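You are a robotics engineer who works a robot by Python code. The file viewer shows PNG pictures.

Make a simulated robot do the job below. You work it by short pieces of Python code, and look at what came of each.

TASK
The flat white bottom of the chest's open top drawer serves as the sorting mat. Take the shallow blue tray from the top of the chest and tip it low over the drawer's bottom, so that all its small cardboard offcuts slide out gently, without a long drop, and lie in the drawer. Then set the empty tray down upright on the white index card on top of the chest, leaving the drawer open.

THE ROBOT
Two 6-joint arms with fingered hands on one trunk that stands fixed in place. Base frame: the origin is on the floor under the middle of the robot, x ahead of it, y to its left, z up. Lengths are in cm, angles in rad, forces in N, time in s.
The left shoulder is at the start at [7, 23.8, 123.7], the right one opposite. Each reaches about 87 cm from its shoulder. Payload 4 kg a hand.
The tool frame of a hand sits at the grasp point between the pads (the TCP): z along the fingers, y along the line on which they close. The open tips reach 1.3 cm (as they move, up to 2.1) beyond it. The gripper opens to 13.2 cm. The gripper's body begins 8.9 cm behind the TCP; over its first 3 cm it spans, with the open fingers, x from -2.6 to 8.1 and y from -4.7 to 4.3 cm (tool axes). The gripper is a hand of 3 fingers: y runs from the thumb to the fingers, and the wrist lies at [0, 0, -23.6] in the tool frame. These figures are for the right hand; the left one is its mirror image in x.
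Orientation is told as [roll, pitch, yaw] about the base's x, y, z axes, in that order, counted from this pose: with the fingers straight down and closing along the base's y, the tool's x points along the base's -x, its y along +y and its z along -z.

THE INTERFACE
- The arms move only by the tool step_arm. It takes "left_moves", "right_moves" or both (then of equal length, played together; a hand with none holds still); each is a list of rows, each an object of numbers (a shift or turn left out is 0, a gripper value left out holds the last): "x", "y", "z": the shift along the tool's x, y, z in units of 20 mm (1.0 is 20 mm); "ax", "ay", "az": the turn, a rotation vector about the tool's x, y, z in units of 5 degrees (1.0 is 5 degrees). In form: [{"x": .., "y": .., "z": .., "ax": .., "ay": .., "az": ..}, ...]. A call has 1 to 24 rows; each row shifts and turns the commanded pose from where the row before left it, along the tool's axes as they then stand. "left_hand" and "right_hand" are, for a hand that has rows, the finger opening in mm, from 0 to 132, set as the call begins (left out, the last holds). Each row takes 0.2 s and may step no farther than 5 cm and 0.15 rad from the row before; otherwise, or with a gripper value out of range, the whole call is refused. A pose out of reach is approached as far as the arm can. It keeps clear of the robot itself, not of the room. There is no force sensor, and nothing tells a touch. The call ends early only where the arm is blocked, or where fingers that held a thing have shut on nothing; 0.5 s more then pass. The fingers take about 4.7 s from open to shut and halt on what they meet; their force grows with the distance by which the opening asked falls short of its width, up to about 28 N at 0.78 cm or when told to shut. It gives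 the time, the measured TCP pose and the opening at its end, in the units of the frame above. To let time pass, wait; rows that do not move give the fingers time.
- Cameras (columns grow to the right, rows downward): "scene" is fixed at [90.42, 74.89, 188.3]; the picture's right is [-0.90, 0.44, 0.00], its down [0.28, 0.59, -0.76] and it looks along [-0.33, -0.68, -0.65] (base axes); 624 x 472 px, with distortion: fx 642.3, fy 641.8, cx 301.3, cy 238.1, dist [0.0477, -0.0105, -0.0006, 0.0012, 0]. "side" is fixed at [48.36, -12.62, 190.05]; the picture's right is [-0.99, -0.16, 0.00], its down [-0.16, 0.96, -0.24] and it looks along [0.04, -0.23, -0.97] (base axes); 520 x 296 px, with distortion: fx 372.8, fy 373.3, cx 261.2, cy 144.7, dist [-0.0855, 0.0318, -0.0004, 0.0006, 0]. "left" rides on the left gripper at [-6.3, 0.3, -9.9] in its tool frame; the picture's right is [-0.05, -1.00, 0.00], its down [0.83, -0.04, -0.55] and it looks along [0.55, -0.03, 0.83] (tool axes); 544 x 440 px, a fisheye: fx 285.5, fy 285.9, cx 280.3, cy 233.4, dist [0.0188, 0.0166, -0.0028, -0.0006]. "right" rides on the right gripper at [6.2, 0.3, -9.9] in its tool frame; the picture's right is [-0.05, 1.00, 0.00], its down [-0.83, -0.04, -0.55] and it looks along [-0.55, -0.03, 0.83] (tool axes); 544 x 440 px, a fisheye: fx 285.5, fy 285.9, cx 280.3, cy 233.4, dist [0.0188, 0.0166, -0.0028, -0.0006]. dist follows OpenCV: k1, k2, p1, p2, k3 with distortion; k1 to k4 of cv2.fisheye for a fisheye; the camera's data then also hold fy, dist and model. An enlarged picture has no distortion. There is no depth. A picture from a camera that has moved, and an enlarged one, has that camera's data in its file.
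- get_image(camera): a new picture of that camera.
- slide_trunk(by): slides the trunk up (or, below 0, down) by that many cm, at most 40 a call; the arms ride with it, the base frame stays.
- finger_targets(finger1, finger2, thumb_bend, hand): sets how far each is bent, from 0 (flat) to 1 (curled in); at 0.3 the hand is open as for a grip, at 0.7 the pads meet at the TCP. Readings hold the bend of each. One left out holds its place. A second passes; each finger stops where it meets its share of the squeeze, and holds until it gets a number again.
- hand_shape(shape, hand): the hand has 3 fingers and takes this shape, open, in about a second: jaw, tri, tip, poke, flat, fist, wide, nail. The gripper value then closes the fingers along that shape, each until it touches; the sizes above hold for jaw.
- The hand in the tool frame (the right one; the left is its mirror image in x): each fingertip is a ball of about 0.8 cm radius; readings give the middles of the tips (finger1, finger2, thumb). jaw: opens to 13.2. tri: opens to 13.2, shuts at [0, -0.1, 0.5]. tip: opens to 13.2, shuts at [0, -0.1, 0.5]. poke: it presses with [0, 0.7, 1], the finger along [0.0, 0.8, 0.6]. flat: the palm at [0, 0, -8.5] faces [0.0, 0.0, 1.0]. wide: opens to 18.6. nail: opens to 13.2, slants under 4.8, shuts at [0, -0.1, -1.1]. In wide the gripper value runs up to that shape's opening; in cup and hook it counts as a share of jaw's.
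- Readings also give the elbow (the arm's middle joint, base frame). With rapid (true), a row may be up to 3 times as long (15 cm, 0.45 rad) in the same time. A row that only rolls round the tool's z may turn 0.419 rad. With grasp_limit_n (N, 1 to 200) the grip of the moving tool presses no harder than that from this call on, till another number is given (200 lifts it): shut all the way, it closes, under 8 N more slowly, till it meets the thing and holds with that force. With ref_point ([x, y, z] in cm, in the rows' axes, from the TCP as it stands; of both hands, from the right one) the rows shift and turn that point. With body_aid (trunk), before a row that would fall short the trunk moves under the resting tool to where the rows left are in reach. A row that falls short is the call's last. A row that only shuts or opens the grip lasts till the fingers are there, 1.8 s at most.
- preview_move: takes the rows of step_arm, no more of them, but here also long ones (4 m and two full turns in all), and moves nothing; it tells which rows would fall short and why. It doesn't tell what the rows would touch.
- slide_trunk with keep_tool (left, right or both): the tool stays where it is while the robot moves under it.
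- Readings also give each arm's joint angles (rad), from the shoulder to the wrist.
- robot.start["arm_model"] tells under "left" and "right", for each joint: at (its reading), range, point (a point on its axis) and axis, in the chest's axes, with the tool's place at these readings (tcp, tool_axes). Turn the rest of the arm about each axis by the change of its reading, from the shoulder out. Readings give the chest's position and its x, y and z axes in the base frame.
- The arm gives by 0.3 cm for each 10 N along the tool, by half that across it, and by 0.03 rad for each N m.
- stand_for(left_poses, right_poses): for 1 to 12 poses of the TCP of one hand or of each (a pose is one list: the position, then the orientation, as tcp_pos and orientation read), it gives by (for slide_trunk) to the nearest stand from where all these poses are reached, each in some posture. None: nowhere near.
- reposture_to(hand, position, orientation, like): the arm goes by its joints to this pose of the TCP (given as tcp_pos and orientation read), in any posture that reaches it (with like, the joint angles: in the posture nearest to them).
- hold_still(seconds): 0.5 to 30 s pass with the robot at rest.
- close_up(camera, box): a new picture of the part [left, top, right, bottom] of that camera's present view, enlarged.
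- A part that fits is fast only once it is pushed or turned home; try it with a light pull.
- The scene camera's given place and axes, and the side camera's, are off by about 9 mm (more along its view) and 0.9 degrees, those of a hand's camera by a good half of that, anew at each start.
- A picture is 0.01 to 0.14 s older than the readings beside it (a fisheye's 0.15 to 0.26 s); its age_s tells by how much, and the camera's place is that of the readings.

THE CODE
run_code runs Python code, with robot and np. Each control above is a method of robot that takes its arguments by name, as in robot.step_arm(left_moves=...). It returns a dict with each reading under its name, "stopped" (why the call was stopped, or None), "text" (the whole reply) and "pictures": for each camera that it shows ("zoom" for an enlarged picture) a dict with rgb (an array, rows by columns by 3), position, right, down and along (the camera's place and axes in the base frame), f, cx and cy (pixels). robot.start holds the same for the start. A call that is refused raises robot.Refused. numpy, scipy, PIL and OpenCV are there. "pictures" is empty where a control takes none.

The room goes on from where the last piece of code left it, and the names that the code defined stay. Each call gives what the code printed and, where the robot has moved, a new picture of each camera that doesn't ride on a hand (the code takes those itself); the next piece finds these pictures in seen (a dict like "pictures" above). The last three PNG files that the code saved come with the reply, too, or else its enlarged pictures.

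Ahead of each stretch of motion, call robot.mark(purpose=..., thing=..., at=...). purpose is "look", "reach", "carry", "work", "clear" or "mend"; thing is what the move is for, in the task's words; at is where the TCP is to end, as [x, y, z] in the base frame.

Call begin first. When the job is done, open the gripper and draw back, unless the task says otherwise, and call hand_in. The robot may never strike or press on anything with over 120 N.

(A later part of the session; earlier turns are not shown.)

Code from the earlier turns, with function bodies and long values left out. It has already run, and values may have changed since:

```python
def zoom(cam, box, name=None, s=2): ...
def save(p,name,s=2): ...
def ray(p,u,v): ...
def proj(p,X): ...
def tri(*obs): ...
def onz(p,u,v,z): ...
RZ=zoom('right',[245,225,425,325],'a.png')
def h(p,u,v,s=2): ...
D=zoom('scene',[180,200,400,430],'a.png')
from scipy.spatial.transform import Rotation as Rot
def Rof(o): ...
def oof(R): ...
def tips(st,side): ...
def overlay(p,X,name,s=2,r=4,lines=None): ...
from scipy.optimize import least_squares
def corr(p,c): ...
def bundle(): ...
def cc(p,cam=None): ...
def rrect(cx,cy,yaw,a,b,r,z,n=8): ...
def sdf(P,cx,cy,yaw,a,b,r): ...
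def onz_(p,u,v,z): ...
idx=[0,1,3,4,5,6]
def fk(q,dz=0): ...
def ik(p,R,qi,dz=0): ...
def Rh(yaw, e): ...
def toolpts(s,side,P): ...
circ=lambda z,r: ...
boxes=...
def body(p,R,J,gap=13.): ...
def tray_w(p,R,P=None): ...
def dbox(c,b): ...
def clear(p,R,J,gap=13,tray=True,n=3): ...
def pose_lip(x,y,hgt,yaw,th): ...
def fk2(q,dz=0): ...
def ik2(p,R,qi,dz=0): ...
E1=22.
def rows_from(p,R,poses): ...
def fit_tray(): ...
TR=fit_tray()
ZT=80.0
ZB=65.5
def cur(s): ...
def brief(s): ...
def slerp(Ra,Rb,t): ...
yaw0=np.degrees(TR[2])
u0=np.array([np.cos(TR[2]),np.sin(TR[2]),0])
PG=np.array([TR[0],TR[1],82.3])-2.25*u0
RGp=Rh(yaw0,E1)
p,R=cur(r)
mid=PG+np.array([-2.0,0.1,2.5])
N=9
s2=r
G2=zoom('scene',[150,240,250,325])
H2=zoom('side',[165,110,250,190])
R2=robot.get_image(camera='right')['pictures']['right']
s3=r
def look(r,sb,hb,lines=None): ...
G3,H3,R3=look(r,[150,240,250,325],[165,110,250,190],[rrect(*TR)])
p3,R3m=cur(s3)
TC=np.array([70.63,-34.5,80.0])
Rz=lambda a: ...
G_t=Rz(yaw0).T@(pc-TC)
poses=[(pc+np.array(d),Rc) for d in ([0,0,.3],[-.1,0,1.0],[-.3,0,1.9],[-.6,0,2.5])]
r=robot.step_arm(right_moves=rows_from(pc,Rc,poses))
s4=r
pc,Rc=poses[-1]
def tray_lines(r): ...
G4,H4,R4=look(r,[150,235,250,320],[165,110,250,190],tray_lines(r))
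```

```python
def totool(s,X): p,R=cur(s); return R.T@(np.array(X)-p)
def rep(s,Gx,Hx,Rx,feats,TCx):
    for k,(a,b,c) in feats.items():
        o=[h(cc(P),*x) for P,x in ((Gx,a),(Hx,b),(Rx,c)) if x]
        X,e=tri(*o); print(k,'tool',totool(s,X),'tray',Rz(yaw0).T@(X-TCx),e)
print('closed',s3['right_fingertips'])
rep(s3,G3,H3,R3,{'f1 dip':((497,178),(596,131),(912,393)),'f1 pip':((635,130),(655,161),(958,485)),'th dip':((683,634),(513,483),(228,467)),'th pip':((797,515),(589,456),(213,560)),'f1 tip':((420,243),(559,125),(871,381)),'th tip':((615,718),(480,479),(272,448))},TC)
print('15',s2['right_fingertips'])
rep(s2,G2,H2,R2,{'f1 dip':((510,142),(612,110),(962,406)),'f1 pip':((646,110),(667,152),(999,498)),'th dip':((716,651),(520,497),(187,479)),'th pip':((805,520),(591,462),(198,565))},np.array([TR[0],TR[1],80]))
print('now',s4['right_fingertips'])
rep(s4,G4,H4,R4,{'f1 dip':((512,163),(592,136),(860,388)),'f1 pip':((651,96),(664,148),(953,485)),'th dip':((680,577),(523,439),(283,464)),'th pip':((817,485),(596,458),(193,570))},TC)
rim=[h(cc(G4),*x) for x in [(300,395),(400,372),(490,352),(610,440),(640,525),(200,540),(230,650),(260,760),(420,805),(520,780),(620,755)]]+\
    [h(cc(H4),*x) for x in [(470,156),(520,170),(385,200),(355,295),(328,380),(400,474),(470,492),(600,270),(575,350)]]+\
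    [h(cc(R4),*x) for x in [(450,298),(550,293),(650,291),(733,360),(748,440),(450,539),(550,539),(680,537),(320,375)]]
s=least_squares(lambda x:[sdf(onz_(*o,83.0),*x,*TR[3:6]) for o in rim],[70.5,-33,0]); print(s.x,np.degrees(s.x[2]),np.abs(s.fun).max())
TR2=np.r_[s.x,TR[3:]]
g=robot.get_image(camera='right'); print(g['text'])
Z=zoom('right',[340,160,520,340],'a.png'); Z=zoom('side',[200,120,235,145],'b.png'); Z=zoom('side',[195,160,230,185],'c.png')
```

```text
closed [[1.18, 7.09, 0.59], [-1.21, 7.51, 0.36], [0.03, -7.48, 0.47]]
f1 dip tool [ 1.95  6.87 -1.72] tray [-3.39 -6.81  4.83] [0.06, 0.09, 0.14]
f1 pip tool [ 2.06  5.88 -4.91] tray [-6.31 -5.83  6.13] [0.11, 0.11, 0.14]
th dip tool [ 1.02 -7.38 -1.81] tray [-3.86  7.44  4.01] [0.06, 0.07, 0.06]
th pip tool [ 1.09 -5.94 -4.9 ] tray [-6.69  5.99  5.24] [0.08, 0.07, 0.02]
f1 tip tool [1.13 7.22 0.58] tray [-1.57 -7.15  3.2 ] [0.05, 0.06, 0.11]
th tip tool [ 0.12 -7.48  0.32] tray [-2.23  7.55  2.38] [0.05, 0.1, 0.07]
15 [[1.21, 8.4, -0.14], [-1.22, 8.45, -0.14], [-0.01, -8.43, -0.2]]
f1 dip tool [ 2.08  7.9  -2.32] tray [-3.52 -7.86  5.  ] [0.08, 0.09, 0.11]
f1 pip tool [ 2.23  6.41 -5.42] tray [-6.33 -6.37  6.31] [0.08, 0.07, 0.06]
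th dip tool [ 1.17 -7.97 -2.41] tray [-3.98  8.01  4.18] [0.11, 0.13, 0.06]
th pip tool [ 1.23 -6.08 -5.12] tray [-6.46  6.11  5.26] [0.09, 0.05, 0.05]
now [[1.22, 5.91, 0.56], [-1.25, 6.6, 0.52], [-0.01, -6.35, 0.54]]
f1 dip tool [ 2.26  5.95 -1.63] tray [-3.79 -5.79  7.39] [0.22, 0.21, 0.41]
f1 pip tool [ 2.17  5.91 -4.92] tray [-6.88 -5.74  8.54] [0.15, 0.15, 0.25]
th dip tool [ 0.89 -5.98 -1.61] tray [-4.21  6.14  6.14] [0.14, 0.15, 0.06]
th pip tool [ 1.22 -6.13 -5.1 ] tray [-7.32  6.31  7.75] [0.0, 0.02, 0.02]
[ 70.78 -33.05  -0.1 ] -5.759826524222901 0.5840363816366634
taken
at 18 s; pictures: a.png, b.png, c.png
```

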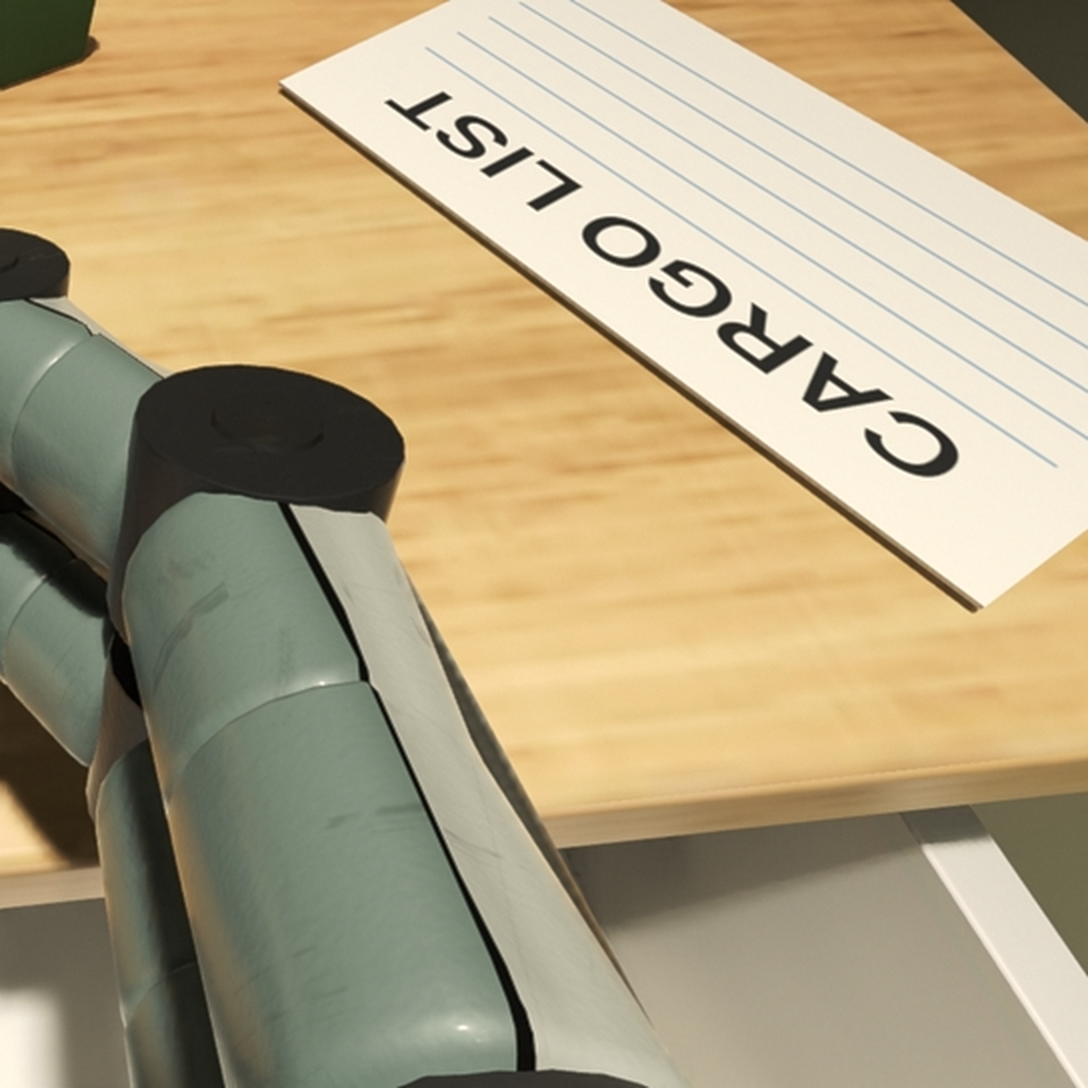

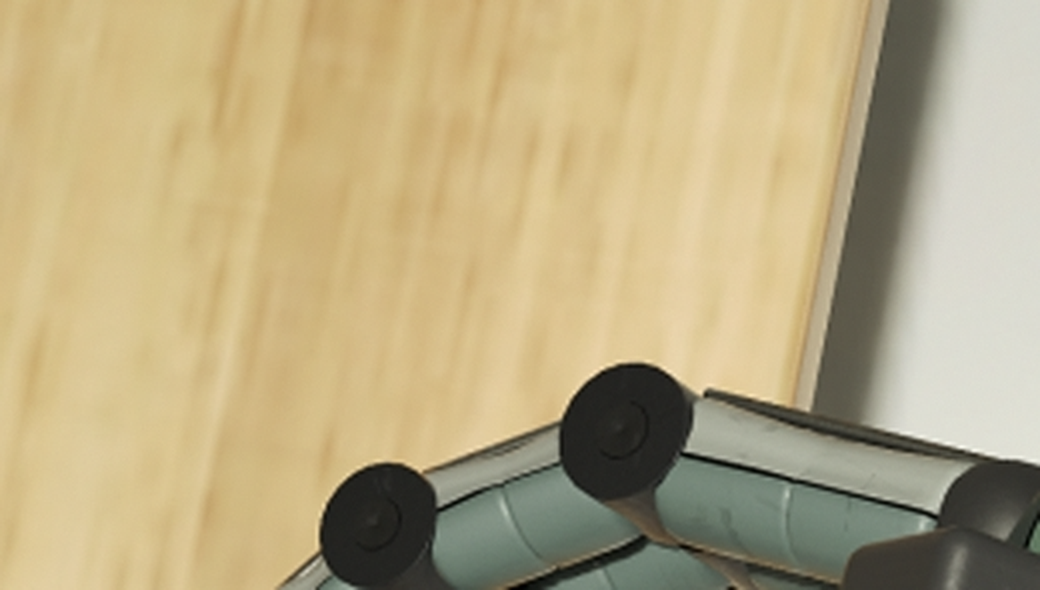

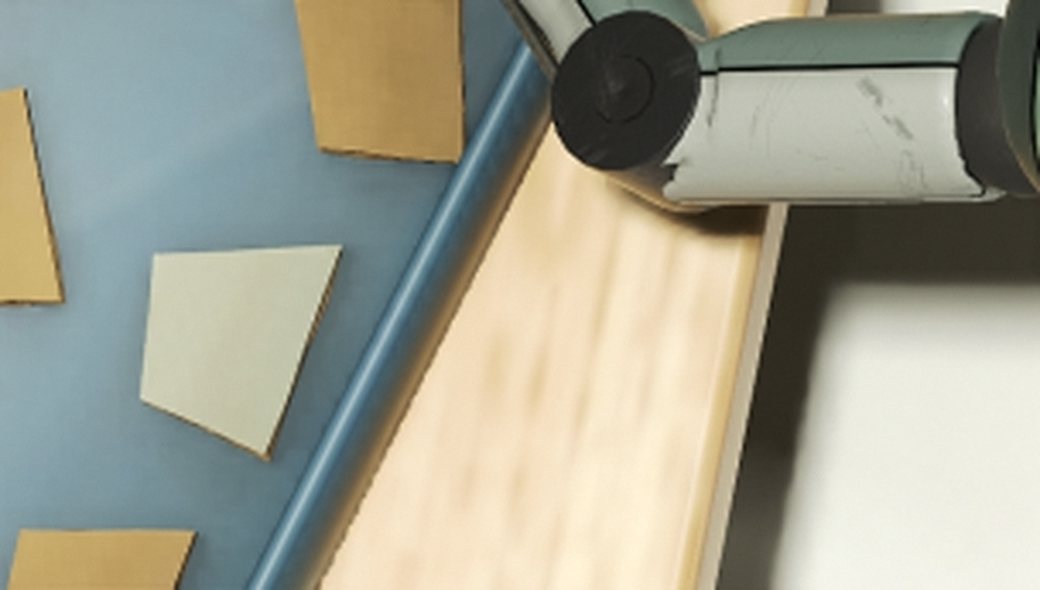

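```python
G5,H5,R5=look(r,[135,235,255,345],[150,110,260,205])
```

```text
at 18 s; pictures: a.png, b.png, c.png
```

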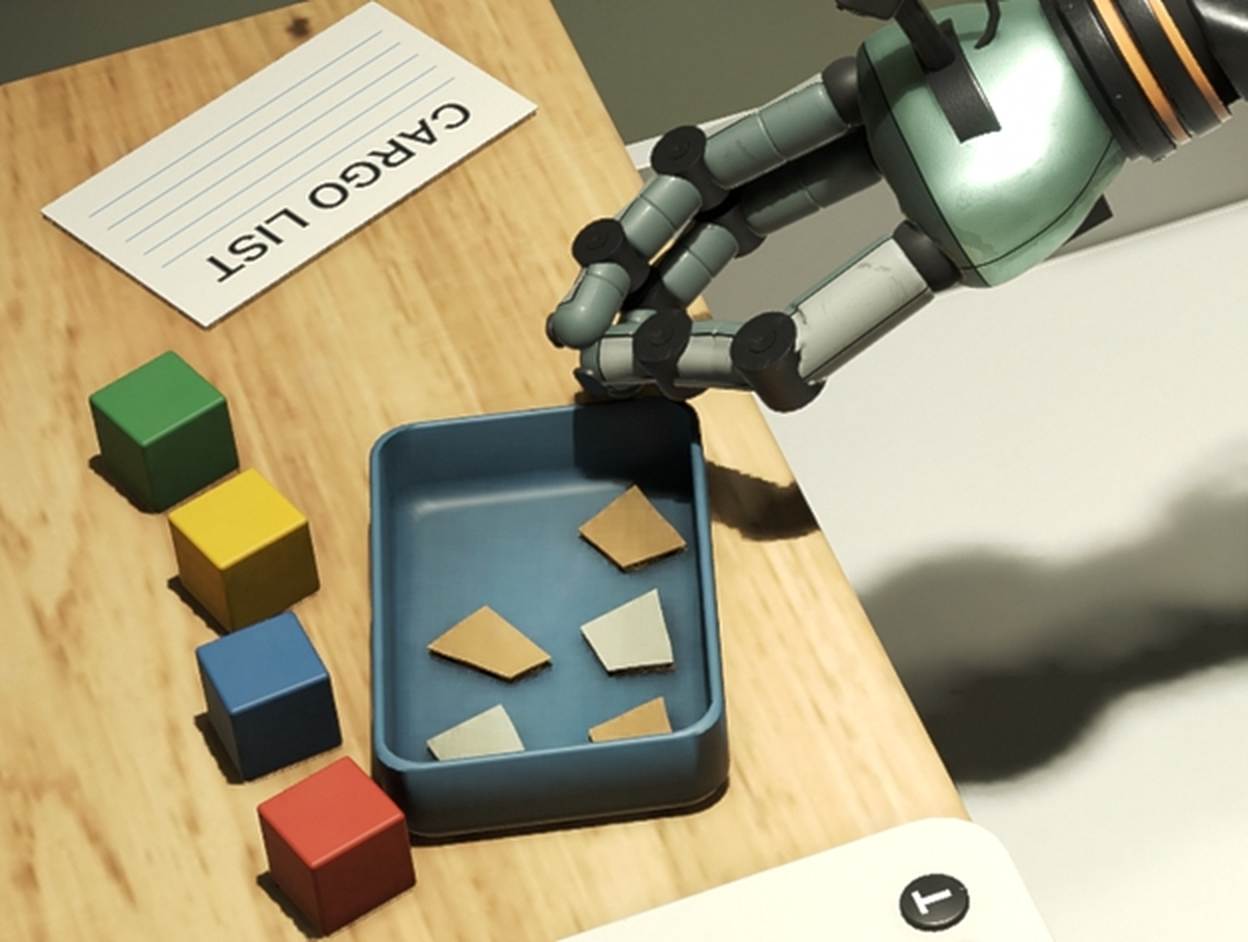

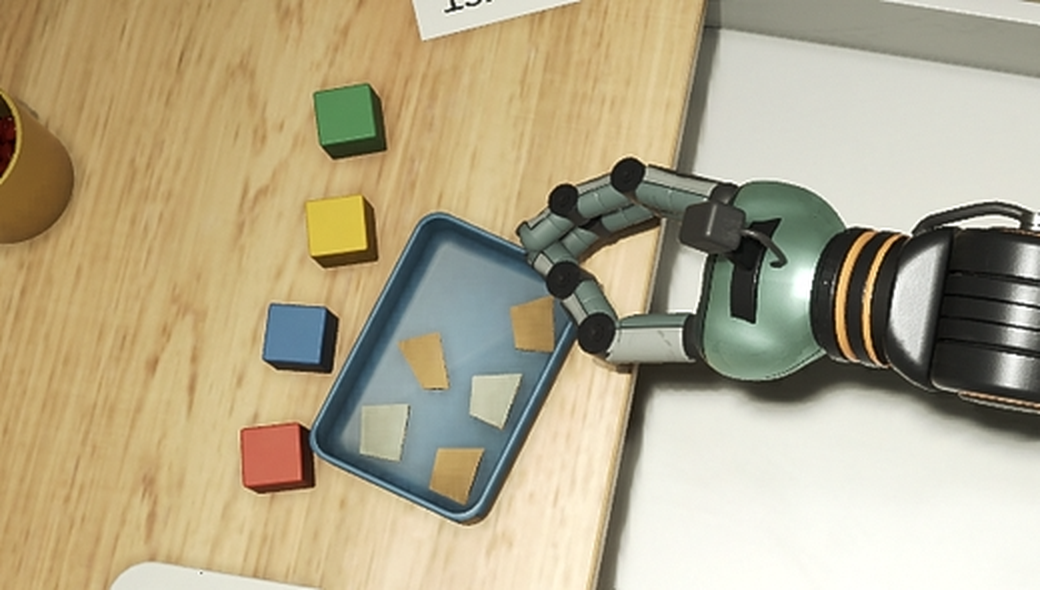

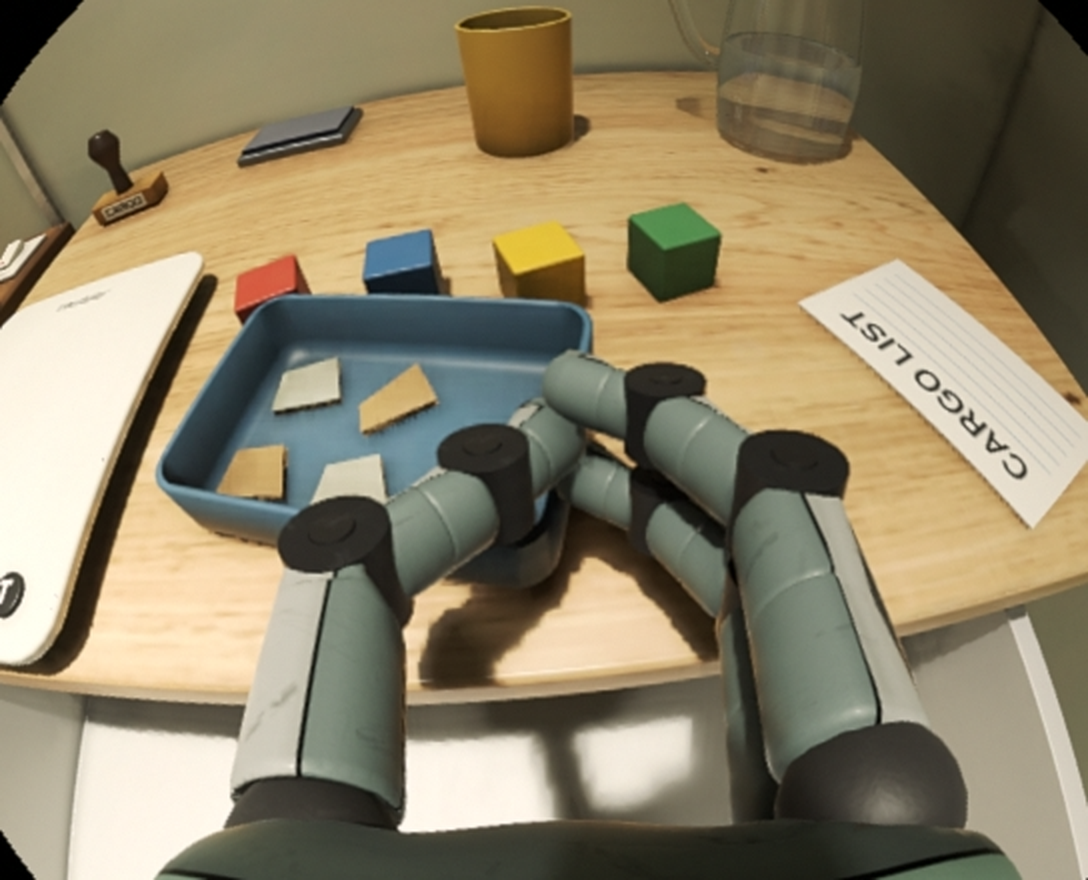

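```python
rim=[h(cc(G5),*x) for x in [(430,420),(500,412),(560,405),(370,500),(371,600),(372,720),(708,500),(716,600),(722,680),(470,767),(560,756),(660,743)]]+\
    [h(cc(H5),*x) for x in [(470,222),(510,241),(395,263),(360,333),(325,402),(360,475),(430,508),(510,462),(545,392),(570,342)]]+\
    [h(cc(R5),*x) for x in [(350,295),(450,296),(540,299),(222,358),(185,418),(592,340),(230,512),(270,521)]]
s=least_squares(lambda x:[sdf(onz_(*o,83.0),*x,*TR[3:6]) for o in rim],[71,-28,-.3],loss='soft_l1',f_scale=.1); print(s.x,np.degrees(s.x[2]),s.fun)
TR2=np.r_[s.x,TR[3:]]; yaw1=np.degrees(TR2[2])
blk={}
for k,L in {'green':[(314,91),(369,83),(377,136),(321,144)],'yellow':[(306,201),(361,194),(366,248),(311,255)],'blue':[(269,304),(325,305),(320,362),(263,361)],'red':[(240,426),(298,423),(300,481),(242,485)]}.items():
    blk[k]=np.array([onz_(*h(cc(H5),*x),82.75) for x in L]); print(k,blk[k][:,:2].round(1).tolist(),blk[k].mean(0))
print('red before',tri(h(cc(D),103,523),h(cc(RZ),975,656)))
overlay(cc(H5),None,'b.png',lines=[rrect(*TR2)])
p,R=cur(s4); qn=np.array(s4['right_joint angles'])
for E in(33,):
  for off in(0,4,8):
    for dz in(-3,-8,-13,-18):
        hy=yaw1+90-off; ax=Rz(yaw1+90)[:,0]
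        P=np.array([TR2[0],TR2[1],82.2])-3.0*ax
        q,e,J=ik2(P,Rh(hy,E),[.7,.5,0,.9,1.5,-1,.5],dz)
        pm=(p+P)/2+[0,0,5]
        t=robot.preview_move(right_moves=rows_from(p,R,[(pm+[0,0,-3-dz],Rh(30,30)),(P+[0,0,-3-dz],Rh(hy,E))]))['text'].split('\n')[0]
        print(E,off,dz,q,round(e,2),J[5],t[:110])
```

```text
[ 71.68 -28.23  -0.26] -14.754264585603549 [ 0.02  0.   -0.    0.    0.05  0.11  0.06  0.03 -0.01  0.05  0.07  0.06  0.06  0.01  0.1   0.08  0.08 -0.11 -0.07  0.15  0.2   0.23  0.05  0.06  0.1   0.01
 -0.02 -0.09  0.09  0.13]
green [[81.0, -40.4], [78.5, -41.2], [77.5, -38.7], [80.1, -37.8]] [ 79.27 -39.53  82.75]
yellow [[80.2, -34.9], [77.7, -35.7], [76.9, -33.1], [79.4, -32.4]] [ 78.52 -34.04  82.75]
blue [[80.8, -29.7], [78.2, -30.1], [77.8, -27.4], [80.5, -27.0]] [ 79.33 -28.54  82.75]
red [[80.9, -23.8], [78.2, -24.4], [77.5, -21.7], [80.1, -21.1]] [ 79.18 -22.74  82.75]
red before (array([ 78.43, -23.01,  82.85]), [0.05, 0.05])
33 0 -3 [ 1.33  0.39  0.    0.25  1.07 -1.43 -0.54] 11.67 [ 63.96 -48.35 105.97] right hand would fall short: row 2 (row 2: the arm is stretched; short by 2.1 cm and 0.262 rad; no clear postu
33 0 -8 [ 1.37  0.4   0.    0.25  1.04 -1.49 -0.45] 8.67 [ 64.37 -48.67 103.28] right hand would fall short: row 2 (row 2: the arm is stretched; short by 1.5 cm and 0.175 rad; no clear postu
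33 0 -13 [ 1.48  0.41  0.    0.25  1.   -1.51 -0.41] 19.23 [ 65.71 -48.69 111.45] right hand would fall short: row 2 (row 2: the arm is stretched; short by 1.0 cm and 0.122 rad; no clear postu
33 0 -18 [ 1.44  0.42  0.    0.25  1.03 -1.6  -0.24] 15.8 [ 65.32 -49.47 108.48] right hand would fall short: row 2 (row 2: the arm is stretched; short by 0.6 cm and 0.07 rad; no clear postur
33 4 -3 [ 1.29  0.39  0.    0.25  1.12 -1.4  -0.49] 9.17 [ 63.3  -48.16 103.36] right hand would fall short: row 2 (row 2: the arm is stretched; short by 1.8 cm and 0.192 rad; the last pose 
33 4 -8 [ 1.16  0.4   0.    0.25  1.15 -1.51 -0.25] 13.99 [ 64.23 -48.11 107.27] right hand would fall short: row 2 (row 2: the arm is stretched; short by 1.0 cm and 0.105 rad; the last pose 
33 4 -13 [ 1.38  0.41  0.    0.25  1.07 -1.49 -0.31] 13.01 [ 65.48 -48.7  105.66] right hand would fall short: row 2 (row 2: the arm is stretched; short by 0.5 cm and 0.052 rad; the last pose 
33 4 -18 [ 1.36  0.42  0.    0.25  1.07 -1.58 -0.17] 4.49 [ 64.94 -49.51  98.77] every row is in reach
33 8 -3 [ 1.07  0.4   0.    0.25  1.2  -1.4  -0.28] 17.26 [ 63.96 -47.4  109.09] right hand would fall short: row 2 (row 2: the arm is stretched; short by 1.3 cm and 0.122 rad; the last pose 
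33 8 -8 [ 1.05  0.41  0.    0.55  1.18 -1.49 -0.13] 18.84 [ 65.54 -48.29 109.5 ] right hand would fall short: row 2 (row 2: the arm is stretched; short by 0.6 cm and 0.052 rad; the last pose 
33 8 -13 [ 1.16  0.42  0.    0.26  1.16 -1.51 -0.11] 0.0 [ 63.24 -49.41  95.08] every row is in reach
33 8 -18 [ 1.08  0.44  0.    0.56  1.2  -1.6   0.1 ] 0.0 [ 63.24 -49.41  95.08] every row is in reach
at 18 s; pictures: scene, side, b.png
```

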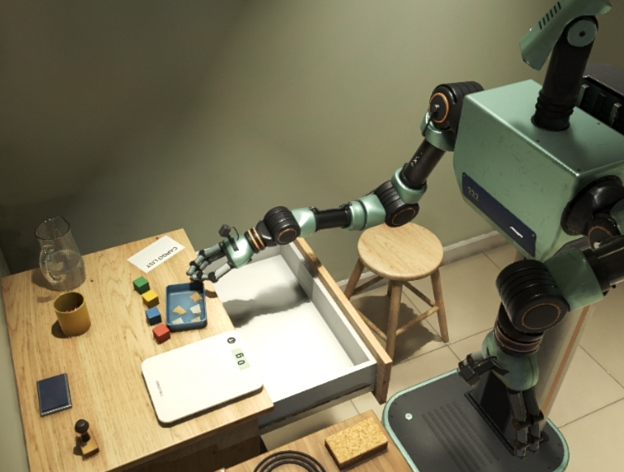

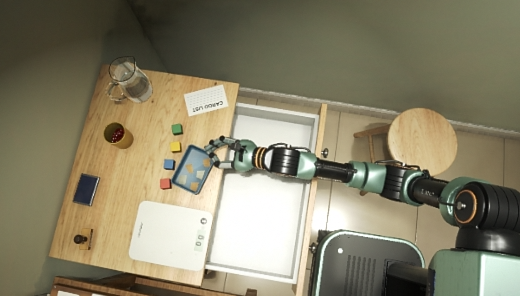

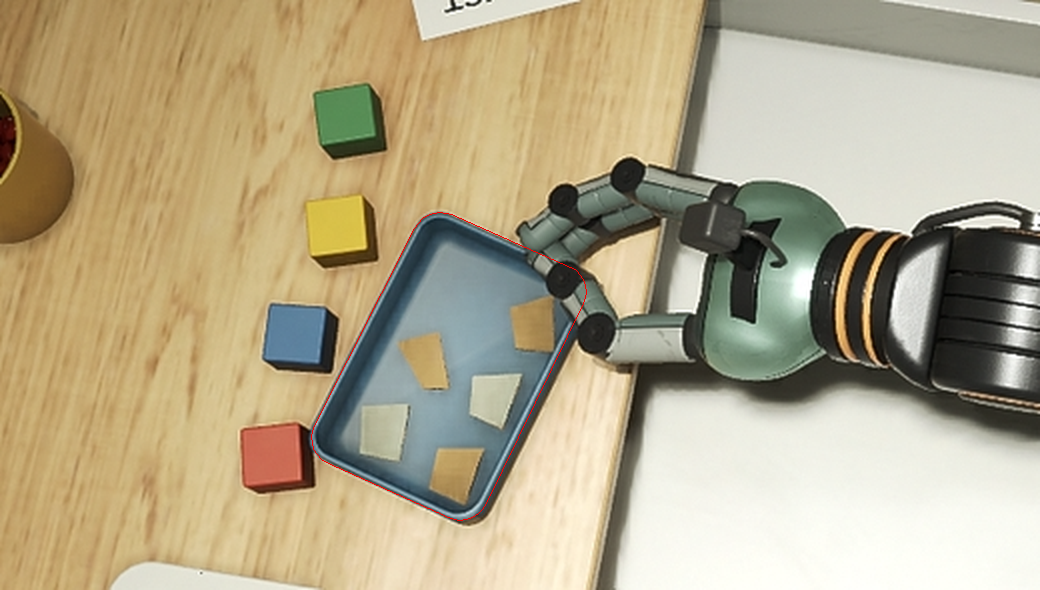

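```python
E1=35.; R_t=Rh(0,E1); G_t=np.array([-0.87,-6.33,2.2])
boxes.update({'top':([63.5,-58.0,77.5],[104,3.8,ZT]),'front':([34.8,-56.6,60],[36.5,2.6,77.5]),'frontin':([36.5,-53.6,64],[37.75,-.5,74.4]),
 'sideR':([36.5,-53.6,64],[80,-52.3,74.4]),'sideL':([36.5,-1.75,64],[80,-.5,74.4]),'bottom':([36.5,-53.6,64],[80,-.5,ZB])})
for k,v in blk.items(): boxes[k]=(list(v.min(0)[:2])+[80],list(v.max(0)))
def body(p,R,J,gap=0.35):
    S=[]
    for sy,xs in((1,(1.2,-1.2)),(-1,(0,))):
        for x in xs:
            for y,z,r in((gap/2+.85,.5,.85),(gap/2+2.3,-1.3,1.1),(gap/4+4.2,-4.2,1.2),(3.4,-6.5,1.1)):
                S.append(('finger',p+R@[x,sy*y,z],r))
    for y in(-2,2): S.append(('palm',p+R@[0,y,-11],2.8))
    S.append(('box',p+R@[-3,0,-11.5],2.))
    S+= [('cam',p+R@[6.7,.3,-11.2],1.6),('neck',p+R@[0,0,-17],3.3),('wrist',J[5],5.)]
    for t in np.linspace(0,1,8): S.append(('fore',J[4]*t+J[5]*(1-t),4.2))
    S.append(('elbow',J[3],6.5))
    return S
def ik2(p,R,qi,dz=0):
    q=np.array(qi,float).copy()
    for it in range(80):
        a,b,J,Aa=fk2(q,dz); M=R@b.T
        e=np.r_[p-a,20*Rot.from_matrix(M).as_rotvec()]
        if np.linalg.norm(e)<1e-3: break
        Jm=np.r_[np.cross(Aa[idx],a-J[idx]).T,20*Aa[idx].T]
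        d=np.linalg.solve(Jm.T@Jm+(1e-2+5*np.linalg.norm(e))*np.eye(6),Jm.T@e); d*=min(1,.3/np.abs(d).max())
        q[idx]+=d
    return q,np.linalg.norm(e),J
for sg in(1,-1):
  for dz in(-3,-6):
    print('sign',sg,'dz',dz)
    q=np.array([.23,.26,0,1.55,.18,-.73,1.66])
    if sg<0: ks=[(58,-33,12,-25,5),(57.5,-33,6,-32,22),(57,-32,3,-40,40),(56,-28,2,-48,55),(55.5,-24.5,2,-56,75),(55,-22,1.8,-63,90),(55,-19,1.8,-69,105),(55,-16,1.8,-73,120),(55,-14,2.2,-75,130),(55,-13,3.2,-75,135)]
    else: ks=[(54,-17,12,15,5),(52,-19,6,28,22),(50,-22,3,42,40),(48.5,-25,2,55,55),(47.5,-30,2,68,75),(47.5,-34,1.8,77,90),(47.5,-38,1.8,84,105),(47.5,-42,1.8,88,120),(47.5,-43,2.2,90,130),(47.5,-43,3.2,90,135)]
    for k in ks:
        p,R=pose_lip(*k); q,e,J=ik2(p,R,q,dz); print(k[4],p,q,round(e,2),J[3].round(0),J[5].round(0),clear(p,R,J,gap=.35))
```

```text
sign 1 dz -3
5 [ 50.4  -24.52  80.16] [-0.26  0.29  0.    2.1   0.4  -0.95  1.44] 0.0 [  2. -33.  90.] [ 33. -29.  95.] [('box-front', 6.5), ('tray-frontin', 7.2), ('tray-front', 7.3)]
22 [ 50.31 -27.07  75.55] [-0.08  0.39  0.    1.9   0.6  -1.26  1.2 ] 0.0 [  8. -36.  91.] [ 39. -33.  95.] [('tray-frontin', 3.4), ('tray-front', 4.6), ('tray-bottom', 6.0)]
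40 [ 50.8  -29.8   73.64] [ 0.17  0.32  0.    1.66  0.49 -1.62  0.89] 0.0 [ 15. -34.  91.] [ 46. -34.  96.] [('tray-frontin', 1.8), ('tray-bottom', 3.0), ('tray-front', 3.1)]
55 [ 51.54 -31.69  73.16] [ 0.34  0.21  0.    1.47  0.2  -1.81  0.59] 0.0 [ 20. -30.  92.] [ 52. -32.  97.] [('tray-frontin', 1.5), ('tray-bottom', 2.0), ('tray-front', 2.7)]
75 [ 52.56 -34.38  73.26] [ 0.47  0.07  0.    1.26 -0.28 -1.84  0.29] 0.0 [ 24. -26.  94.] [ 56. -27.  95.] [('tray-frontin', 2.0), ('tray-bottom', 2.0), ('tray-front', 3.1)]
90 [ 53.49 -36.2   72.67] [ 0.5  -0.02  0.    1.1  -0.61 -1.73  0.18] 0.0 [ 25. -23.  94.] [ 57. -23.  92.] [('tray-bottom', 1.8), ('tray-frontin', 2.7), ('tray-front', 4.0)]
105 [ 53.86 -38.05  72.69] [ 0.49 -0.07  0.    0.97 -0.93 -1.62  0.17] 0.0 [ 25. -21.  94.] [ 56. -20.  88.] [('tray-bottom', 1.8), ('tray-frontin', 3.0), ('palm-top', 4.0)]
120 [ 53.9  -40.23  72.35] [ 0.53 -0.09  0.    0.74 -1.2  -1.53  0.32] 0.0 [ 26. -21.  95.] [ 55. -19.  82.] [('tray-bottom', 1.8), ('tray-frontin', 3.2), ('cam-bottom', 3.9)]
130 [ 53.83 -40.16  72.33] [ 0.64 -0.1   0.    0.4  -1.39 -1.53  0.54] 0.0 [ 28. -20.  97.] [ 54. -17.  78.] [('cam-bottom', 1.7), ('tray-bottom', 2.2), ('tray-frontin', 3.2)]
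135 [ 53.83 -39.77  73.06] [ 0.73 -0.11  0.    0.19 -1.45 -1.56  0.66] 0.38 [ 30. -20.  99.] [ 53. -17.  78.] [('cam-bottom', 1.3), ('tray-bottom', 3.2), ('tray-frontin', 3.2)]
sign 1 dz -6
5 [ 50.4  -24.52  80.16] [-0.24  0.33  0.    2.18  0.4  -1.03  1.5 ] 0.0 [  3. -34.  88.] [ 33. -29.  95.] [('box-front', 6.5), ('tray-frontin', 7.2), ('tray-front', 7.3)]
22 [ 50.31 -27.07  75.55] [-0.06  0.43  0.    1.97  0.62 -1.33  1.26] 0.0 [  8. -37.  88.] [ 39. -33.  95.] [('tray-frontin', 3.4), ('tray-front', 4.6), ('tray-bottom', 6.0)]
40 [ 50.8  -29.8   73.64] [ 0.19  0.34  0.    1.73  0.52 -1.7   0.93] 0.0 [ 16. -35.  89.] [ 46. -34.  96.] [('tray-frontin', 1.8), ('tray-bottom', 3.0), ('tray-front', 3.1)]
55 [ 51.54 -31.69  73.16] [ 0.36  0.22  0.    1.53  0.22 -1.89  0.6 ] 0.0 [ 21. -31.  90.] [ 52. -32.  97.] [('tray-frontin', 1.5), ('tray-bottom', 2.0), ('tray-front', 2.7)]
75 [ 52.56 -34.38  73.26] [ 0.48  0.07  0.    1.34 -0.28 -1.92  0.26] 0.0 [ 24. -26.  91.] [ 56. -27.  95.] [('tray-frontin', 2.0), ('tray-bottom', 2.0), ('tray-front', 3.1)]
90 [ 53.49 -36.2   72.67] [ 0.5  -0.02  0.    1.2  -0.63 -1.81  0.12] 0.0 [ 25. -23.  91.] [ 57. -23.  92.] [('tray-bottom', 1.8), ('tray-frontin', 2.7), ('tray-front', 4.0)]
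105 [ 53.86 -38.05  72.69] [ 0.48 -0.08  0.    1.1  -0.94 -1.68  0.09] 0.0 [ 24. -21.  91.] [ 56. -20.  88.] [('tray-bottom', 1.8), ('tray-frontin', 3.0), ('palm-top', 4.0)]
120 [ 53.9  -40.23  72.35] [ 0.47 -0.09  0.    0.92 -1.21 -1.58  0.2 ] 0.0 [ 24. -21.  91.] [ 55. -19.  82.] [('tray-bottom', 1.8), ('tray-frontin', 3.2), ('fore-front', 3.8)]
130 [ 53.83 -40.16  72.33] [ 0.51 -0.11  0.    0.73 -1.4  -1.57  0.34] 0.0 [ 25. -20.  91.] [ 54. -17.  78.] [('cam-bottom', 1.7), ('tray-bottom', 2.2), ('fore-front', 2.4)]
135 [ 53.83 -39.77  73.06] [ 0.55 -0.12  0.    0.61 -1.48 -1.6   0.42] 0.0 [ 26. -20.  92.] [ 54. -16.  77.] [('cam-bottom', 1.3), ('fore-front', 2.4), ('tray-bottom', 3.2)]
sign -1 dz -3
5 [ 50.41 -36.45  80.16] [-0.22  0.26  0.    2.07 -0.22 -1.1   2.19] 0.0 [  3. -32.  90.] [ 34. -29.  95.] [('tray-top', 3.3), ('box-front', 6.8), ('finger-front', 8.3)]
22 [ 49.67 -35.57  75.55] [-0.07  0.21  0.    1.93 -0.12 -1.38  2.19] 0.0 [  8. -31.  89.] [ 39. -29.  95.] [('tray-top', 4.3), ('tray-bottom', 6.0), ('box-front', 6.3)]
40 [ 49.39 -33.87  73.64] [ 0.12  0.21  0.    1.75  0.04 -1.67  2.27] 0.0 [ 14. -30.  90.] [ 45. -30.  96.] [('tray-bottom', 3.0), ('finger-bottom', 6.5), ('finger-frontin', 6.6)]
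55 [ 48.8  -29.46  73.16] [ 0.25  0.17  0.    1.6   0.17 -1.85  2.41] 0.0 [ 18. -29.  91.] [ 49. -29.  97.] [('tray-bottom', 2.0), ('tray-top', 6.0), ('finger-bottom', 6.3)]
75 [ 49.04 -26.25  73.26] [ 0.41  0.22  0.    1.32  0.5  -1.94  2.57] 0.0 [ 22. -31.  93.] [ 54. -33.  95.] [('tray-bottom', 2.0), ('tray-top', 4.1), ('tray-scale', 5.8)]
90 [ 49.   -24.16  72.67] [ 0.48  0.26  0.    1.09  0.75 -1.9   2.65] 0.0 [ 24. -32.  95.] [ 55. -36.  92.] [('tray-bottom', 1.8), ('tray-top', 3.5), ('finger-bottom', 5.2)]
105 [ 49.31 -21.84  72.69] [ 0.56  0.27  0.    0.81  0.98 -1.86  2.63] 0.0 [ 26. -32.  96.] [ 56. -39.  88.] [('tray-bottom', 1.8), ('tray-top', 2.8), ('tray-scale', 4.8)]
120 [ 49.53 -19.76  72.35] [ 0.81  0.26  0.    0.19  1.08 -1.78  2.38] 0.29 [ 31. -32. 102.] [ 55. -40.  83.] [('tray-bottom', 1.8), ('tray-top', 2.5), ('wrist-top', 3.5)]
130 [ 49.62 -18.38  72.33] [ 0.76  0.26  0.    0.19  1.23 -1.8   2.38] 1.77 [ 30. -32. 100.] [ 54. -40.  80.] [('cam-bottom', 1.7), ('tray-top', 2.2), ('tray-bottom', 2.2)]
135 [ 49.72 -17.76  73.06] [ 0.75  0.26  0.    0.19  1.3  -1.82  2.39] 2.4 [ 30. -32. 100.] [ 53. -40.  80.] [('cam-bottom', 1.3), ('tray-top', 1.7), ('tray-bottom', 3.2)]
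sign -1 dz -6
5 [ 50.41 -36.45  80.16] [-0.2   0.29  0.    2.15 -0.18 -1.19  2.18] 0.0 [  4. -33.  87.] [ 34. -29.  95.] [('tray-top', 3.3), ('box-front', 6.8), ('finger-front', 8.3)]
22 [ 49.67 -35.57  75.55] [-0.05  0.23  0.    2.01 -0.09 -1.48  2.18] 0.0 [  8. -31.  87.] [ 39. -29.  95.] [('tray-top', 4.3), ('tray-bottom', 6.0), ('box-front', 6.3)]
40 [ 49.39 -33.87  73.64] [ 0.14  0.23  0.    1.82  0.06 -1.76  2.28] 0.0 [ 14. -31.  87.] [ 45. -30.  96.] [('tray-bottom', 3.0), ('finger-bottom', 6.5), ('finger-frontin', 6.6)]
55 [ 48.8  -29.46  73.16] [ 0.27  0.18  0.    1.67  0.18 -1.94  2.43] 0.0 [ 18. -29.  88.] [ 49. -29.  97.] [('tray-bottom', 2.0), ('tray-top', 6.0), ('finger-bottom', 6.3)]
75 [ 49.04 -26.25  73.26] [ 0.42  0.23  0.    1.4   0.53 -2.01  2.61] 0.0 [ 22. -31.  90.] [ 54. -33.  95.] [('tray-bottom', 2.0), ('tray-top', 4.1), ('tray-scale', 5.8)]
90 [ 49.   -24.16  72.67] [ 0.48  0.27  0.    1.19  0.79 -1.97  2.71] 0.0 [ 24. -32.  92.] [ 55. -36.  92.] [('tray-bottom', 1.8), ('tray-top', 3.5), ('finger-bottom', 5.2)]
105 [ 49.31 -21.84  72.69] [ 0.53  0.29  0.    0.96  1.03 -1.92  2.73] 0.0 [ 25. -33.  93.] [ 56. -39.  88.] [('tray-bottom', 1.8), ('tray-top', 2.8), ('tray-scale', 4.8)]
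120 [ 49.53 -19.76  72.35] [ 0.64  0.28  0.    0.59  1.19 -1.89  2.61] 0.0 [ 28. -33.  95.] [ 56. -40.  82.] [('tray-bottom', 1.8), ('tray-top', 2.5), ('wrist-top', 3.1)]
130 [ 49.62 -18.38  72.33] [ 0.79  0.26  0.    0.19  1.24 -1.86  2.42] 0.55 [ 31. -32.  98.] [ 55. -40.  79.] [('cam-bottom', 1.7), ('tray-top', 2.2), ('tray-bottom', 2.2)]
135 [ 49.72 -17.76  73.06] [ 0.78  0.26  0.    0.19  1.3  -1.88  2.43] 1.15 [ 31. -32.  98.] [ 54. -40.  78.] [('cam-bottom', 1.3), ('tray-top', 1.7), ('tray-bottom', 3.2)]
at 18 s; pictures: none, as the robot has not moved
```

```python
TC=np.array([TR2[0],TR2[1],80.0])
PG=TC+Rz(yaw1)@G_t; RGp=Rh(yaw1,E1); print(PG)
robot.mark(purpose='mend',thing='shallow blue tray',at=[float(v) for v in PG])
p,R=cur(s4)
top=PG+np.array([0,0,3.3])-Rz(yaw1)[:,0]*0.5
mid=p+np.array([0,-.1,1.0])
poses=[];N=6
for i in range(1,N+1):
    t=i/N; t=t*t*(3-2*t)
    poses.append(((1-t)**2*p+2*t*(1-t)*mid+t*t*top, slerp(R,RGp,t)))
r=robot.step_arm(right_moves=rows_from(p,R,poses),right_hand=22,grasp_limit_n=200); brief(r); s6=r
pc,Rc=poses[-1]
print(top,(tips(r,'right')-TC)@Rz(yaw1))
G6,H6,R6=look(r,[150,250,250,335],[160,120,245,200],[rrect(*TR2)])
```

```text
[ 69.23 -34.13  82.2 ]
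{'stopped': None, 'time_s': 19.4, 'right_tcp_pos': [68.69, -33.98, 85.42], 'right_orientation': [-0.002, 0.96, 2.882], 'right_finger_gap': 2.13, 'right_bend': [0.63, 0.63, 0.63], 'right_fingertips': [[1.26, 1.87, 0.53], [-1.23, 1.92, 0.58], [-0.04, -1.99, 0.38]], 'right_joint angles': [0.298, 0.161, 0.0, 1.618, -0.098, -0.988, 1.874], 'chest position': [0.18, 0.11, 120.68]}
[ 68.74 -34.    85.5 ] [[-0.27 -8.2   6.15]
 [-1.66 -8.24  4.08]
 [-1.14 -4.33  5.17]]
at 19 s; pictures: scene, side, a.png, b.png, c.png
```

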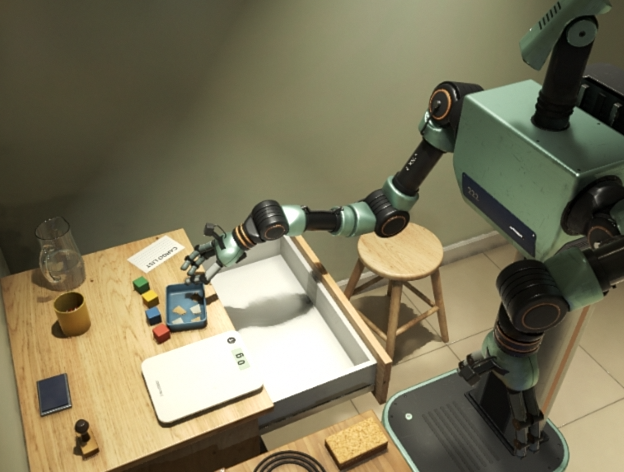

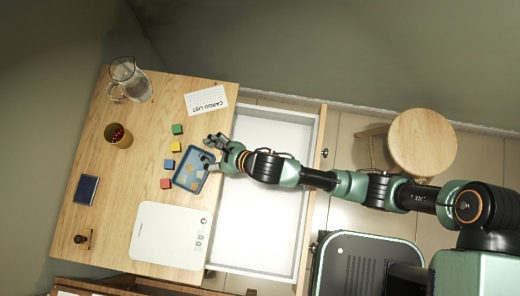

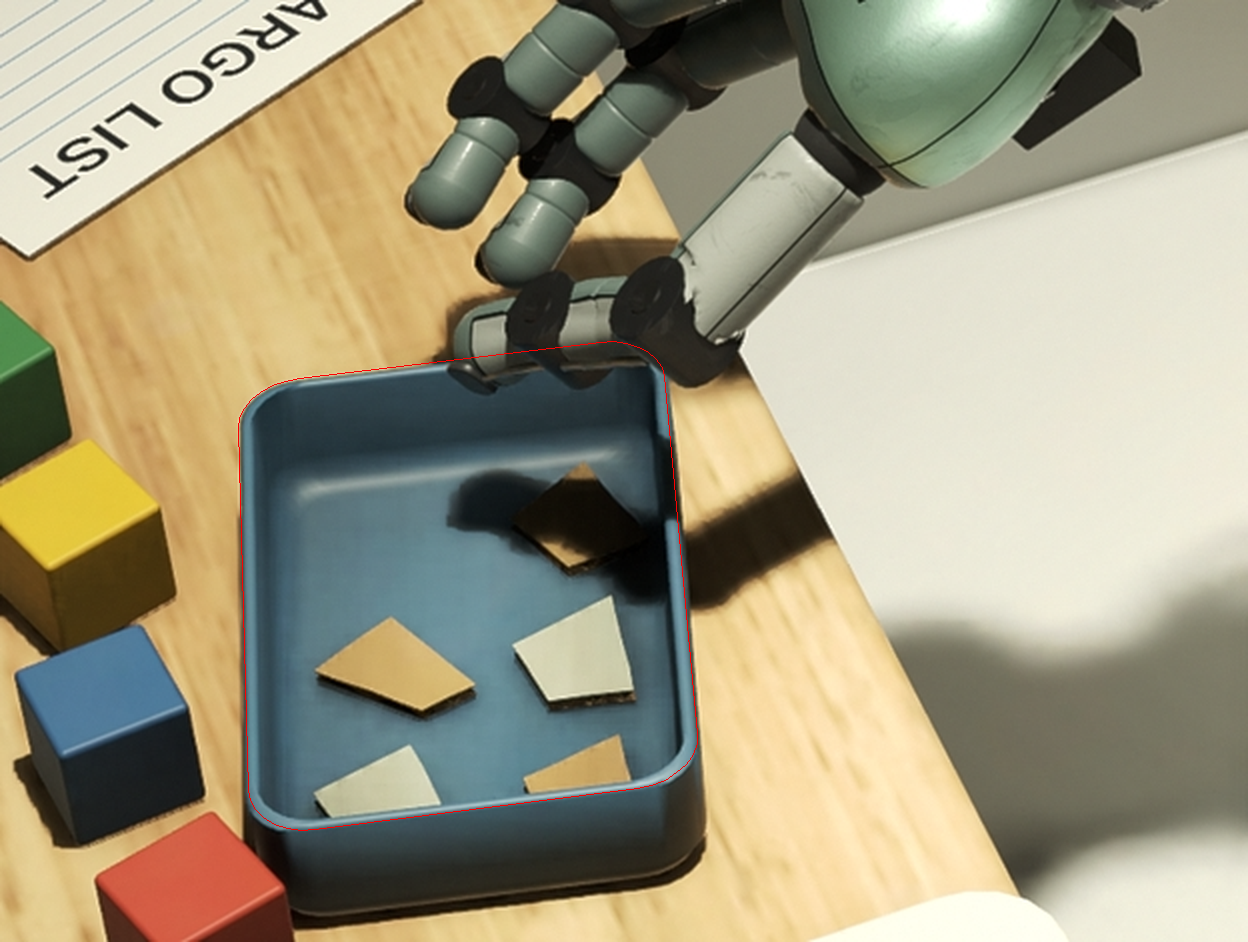

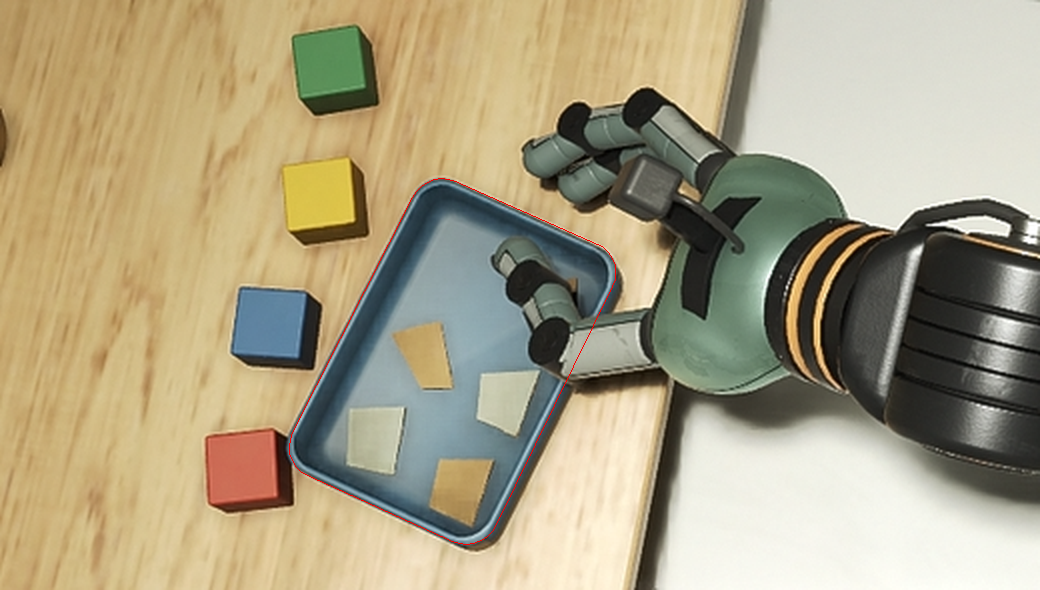

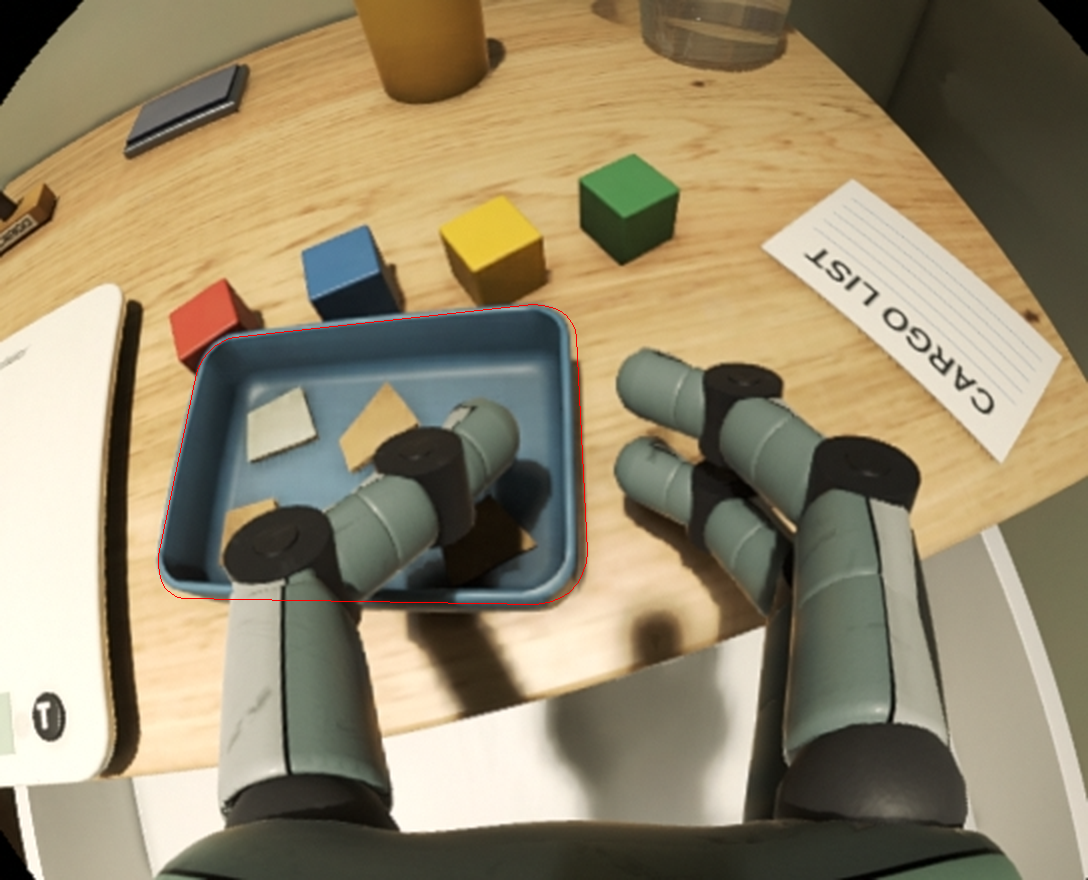

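```python
G_t=np.array([-0.4,-6.35,2.25])
PG=TC+Rz(yaw1)@G_t
poses=[];N=5
for i in range(1,N+1):
    t=i/N; t=t*t*(3-2*t)
    poses.append((pc+(PG-pc)*t,RGp))
r=robot.step_arm(right_moves=rows_from(pc,Rc,poses)); brief(r)
pc,Rc=poses[-1]
tt=(tips(r,'right')-TC)@Rz(yaw1); print(tt)
if r['stopped'] is None and tt[1,2]<1.15:
    r=robot.step_arm(right_moves=[{}],right_hand=0); brief(r); s7=r
    print((tips(r,'right')-TC)@Rz(yaw1))
G7,H7,R7=look(r,[150,250,250,335],[160,120,245,200],[rrect(*TR2)])
```

```text
{'stopped': None, 'time_s': 20.7, 'right_tcp_pos': [69.8, -34.29, 82.3], 'right_orientation': [-0.003, 0.96, 2.881], 'right_finger_gap': 2.13, 'right_bend': [0.63, 0.63, 0.63], 'right_fingertips': [[1.26, 1.87, 0.53], [-1.23, 1.92, 0.58], [-0.04, -1.99, 0.38]], 'right_joint angles': [0.307, 0.152, 0.0, 1.501, -0.113, -0.878, 1.887], 'chest position': [0.2, 0.12, 120.68]}
[[ 0.88 -8.21  3.02]
 [-0.51 -8.26  0.96]
 [ 0.01 -4.35  2.05]]
{'stopped': None, 'time_s': 22.3, 'right_tcp_pos': [69.78, -34.32, 82.3], 'right_orientation': [-0.001, 0.96, 2.883], 'right_finger_gap': 0.02, 'right_bend': [0.71, 0.71, 0.71], 'right_fingertips': [[1.26, 0.59, 0.44], [-1.25, 0.57, 0.52], [-0.02, -0.67, 0.29]], 'right_joint angles': [0.307, 0.152, 0.0, 1.503, -0.113, -0.88, 1.887], 'chest position': [0.2, 0.11, 120.68]}
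[[ 0.8  -6.97  3.08]
 [-0.58 -6.94  0.98]
 [-0.06 -5.71  2.12]]
at 22 s; pictures: scene, side, a.png, b.png, c.png
```

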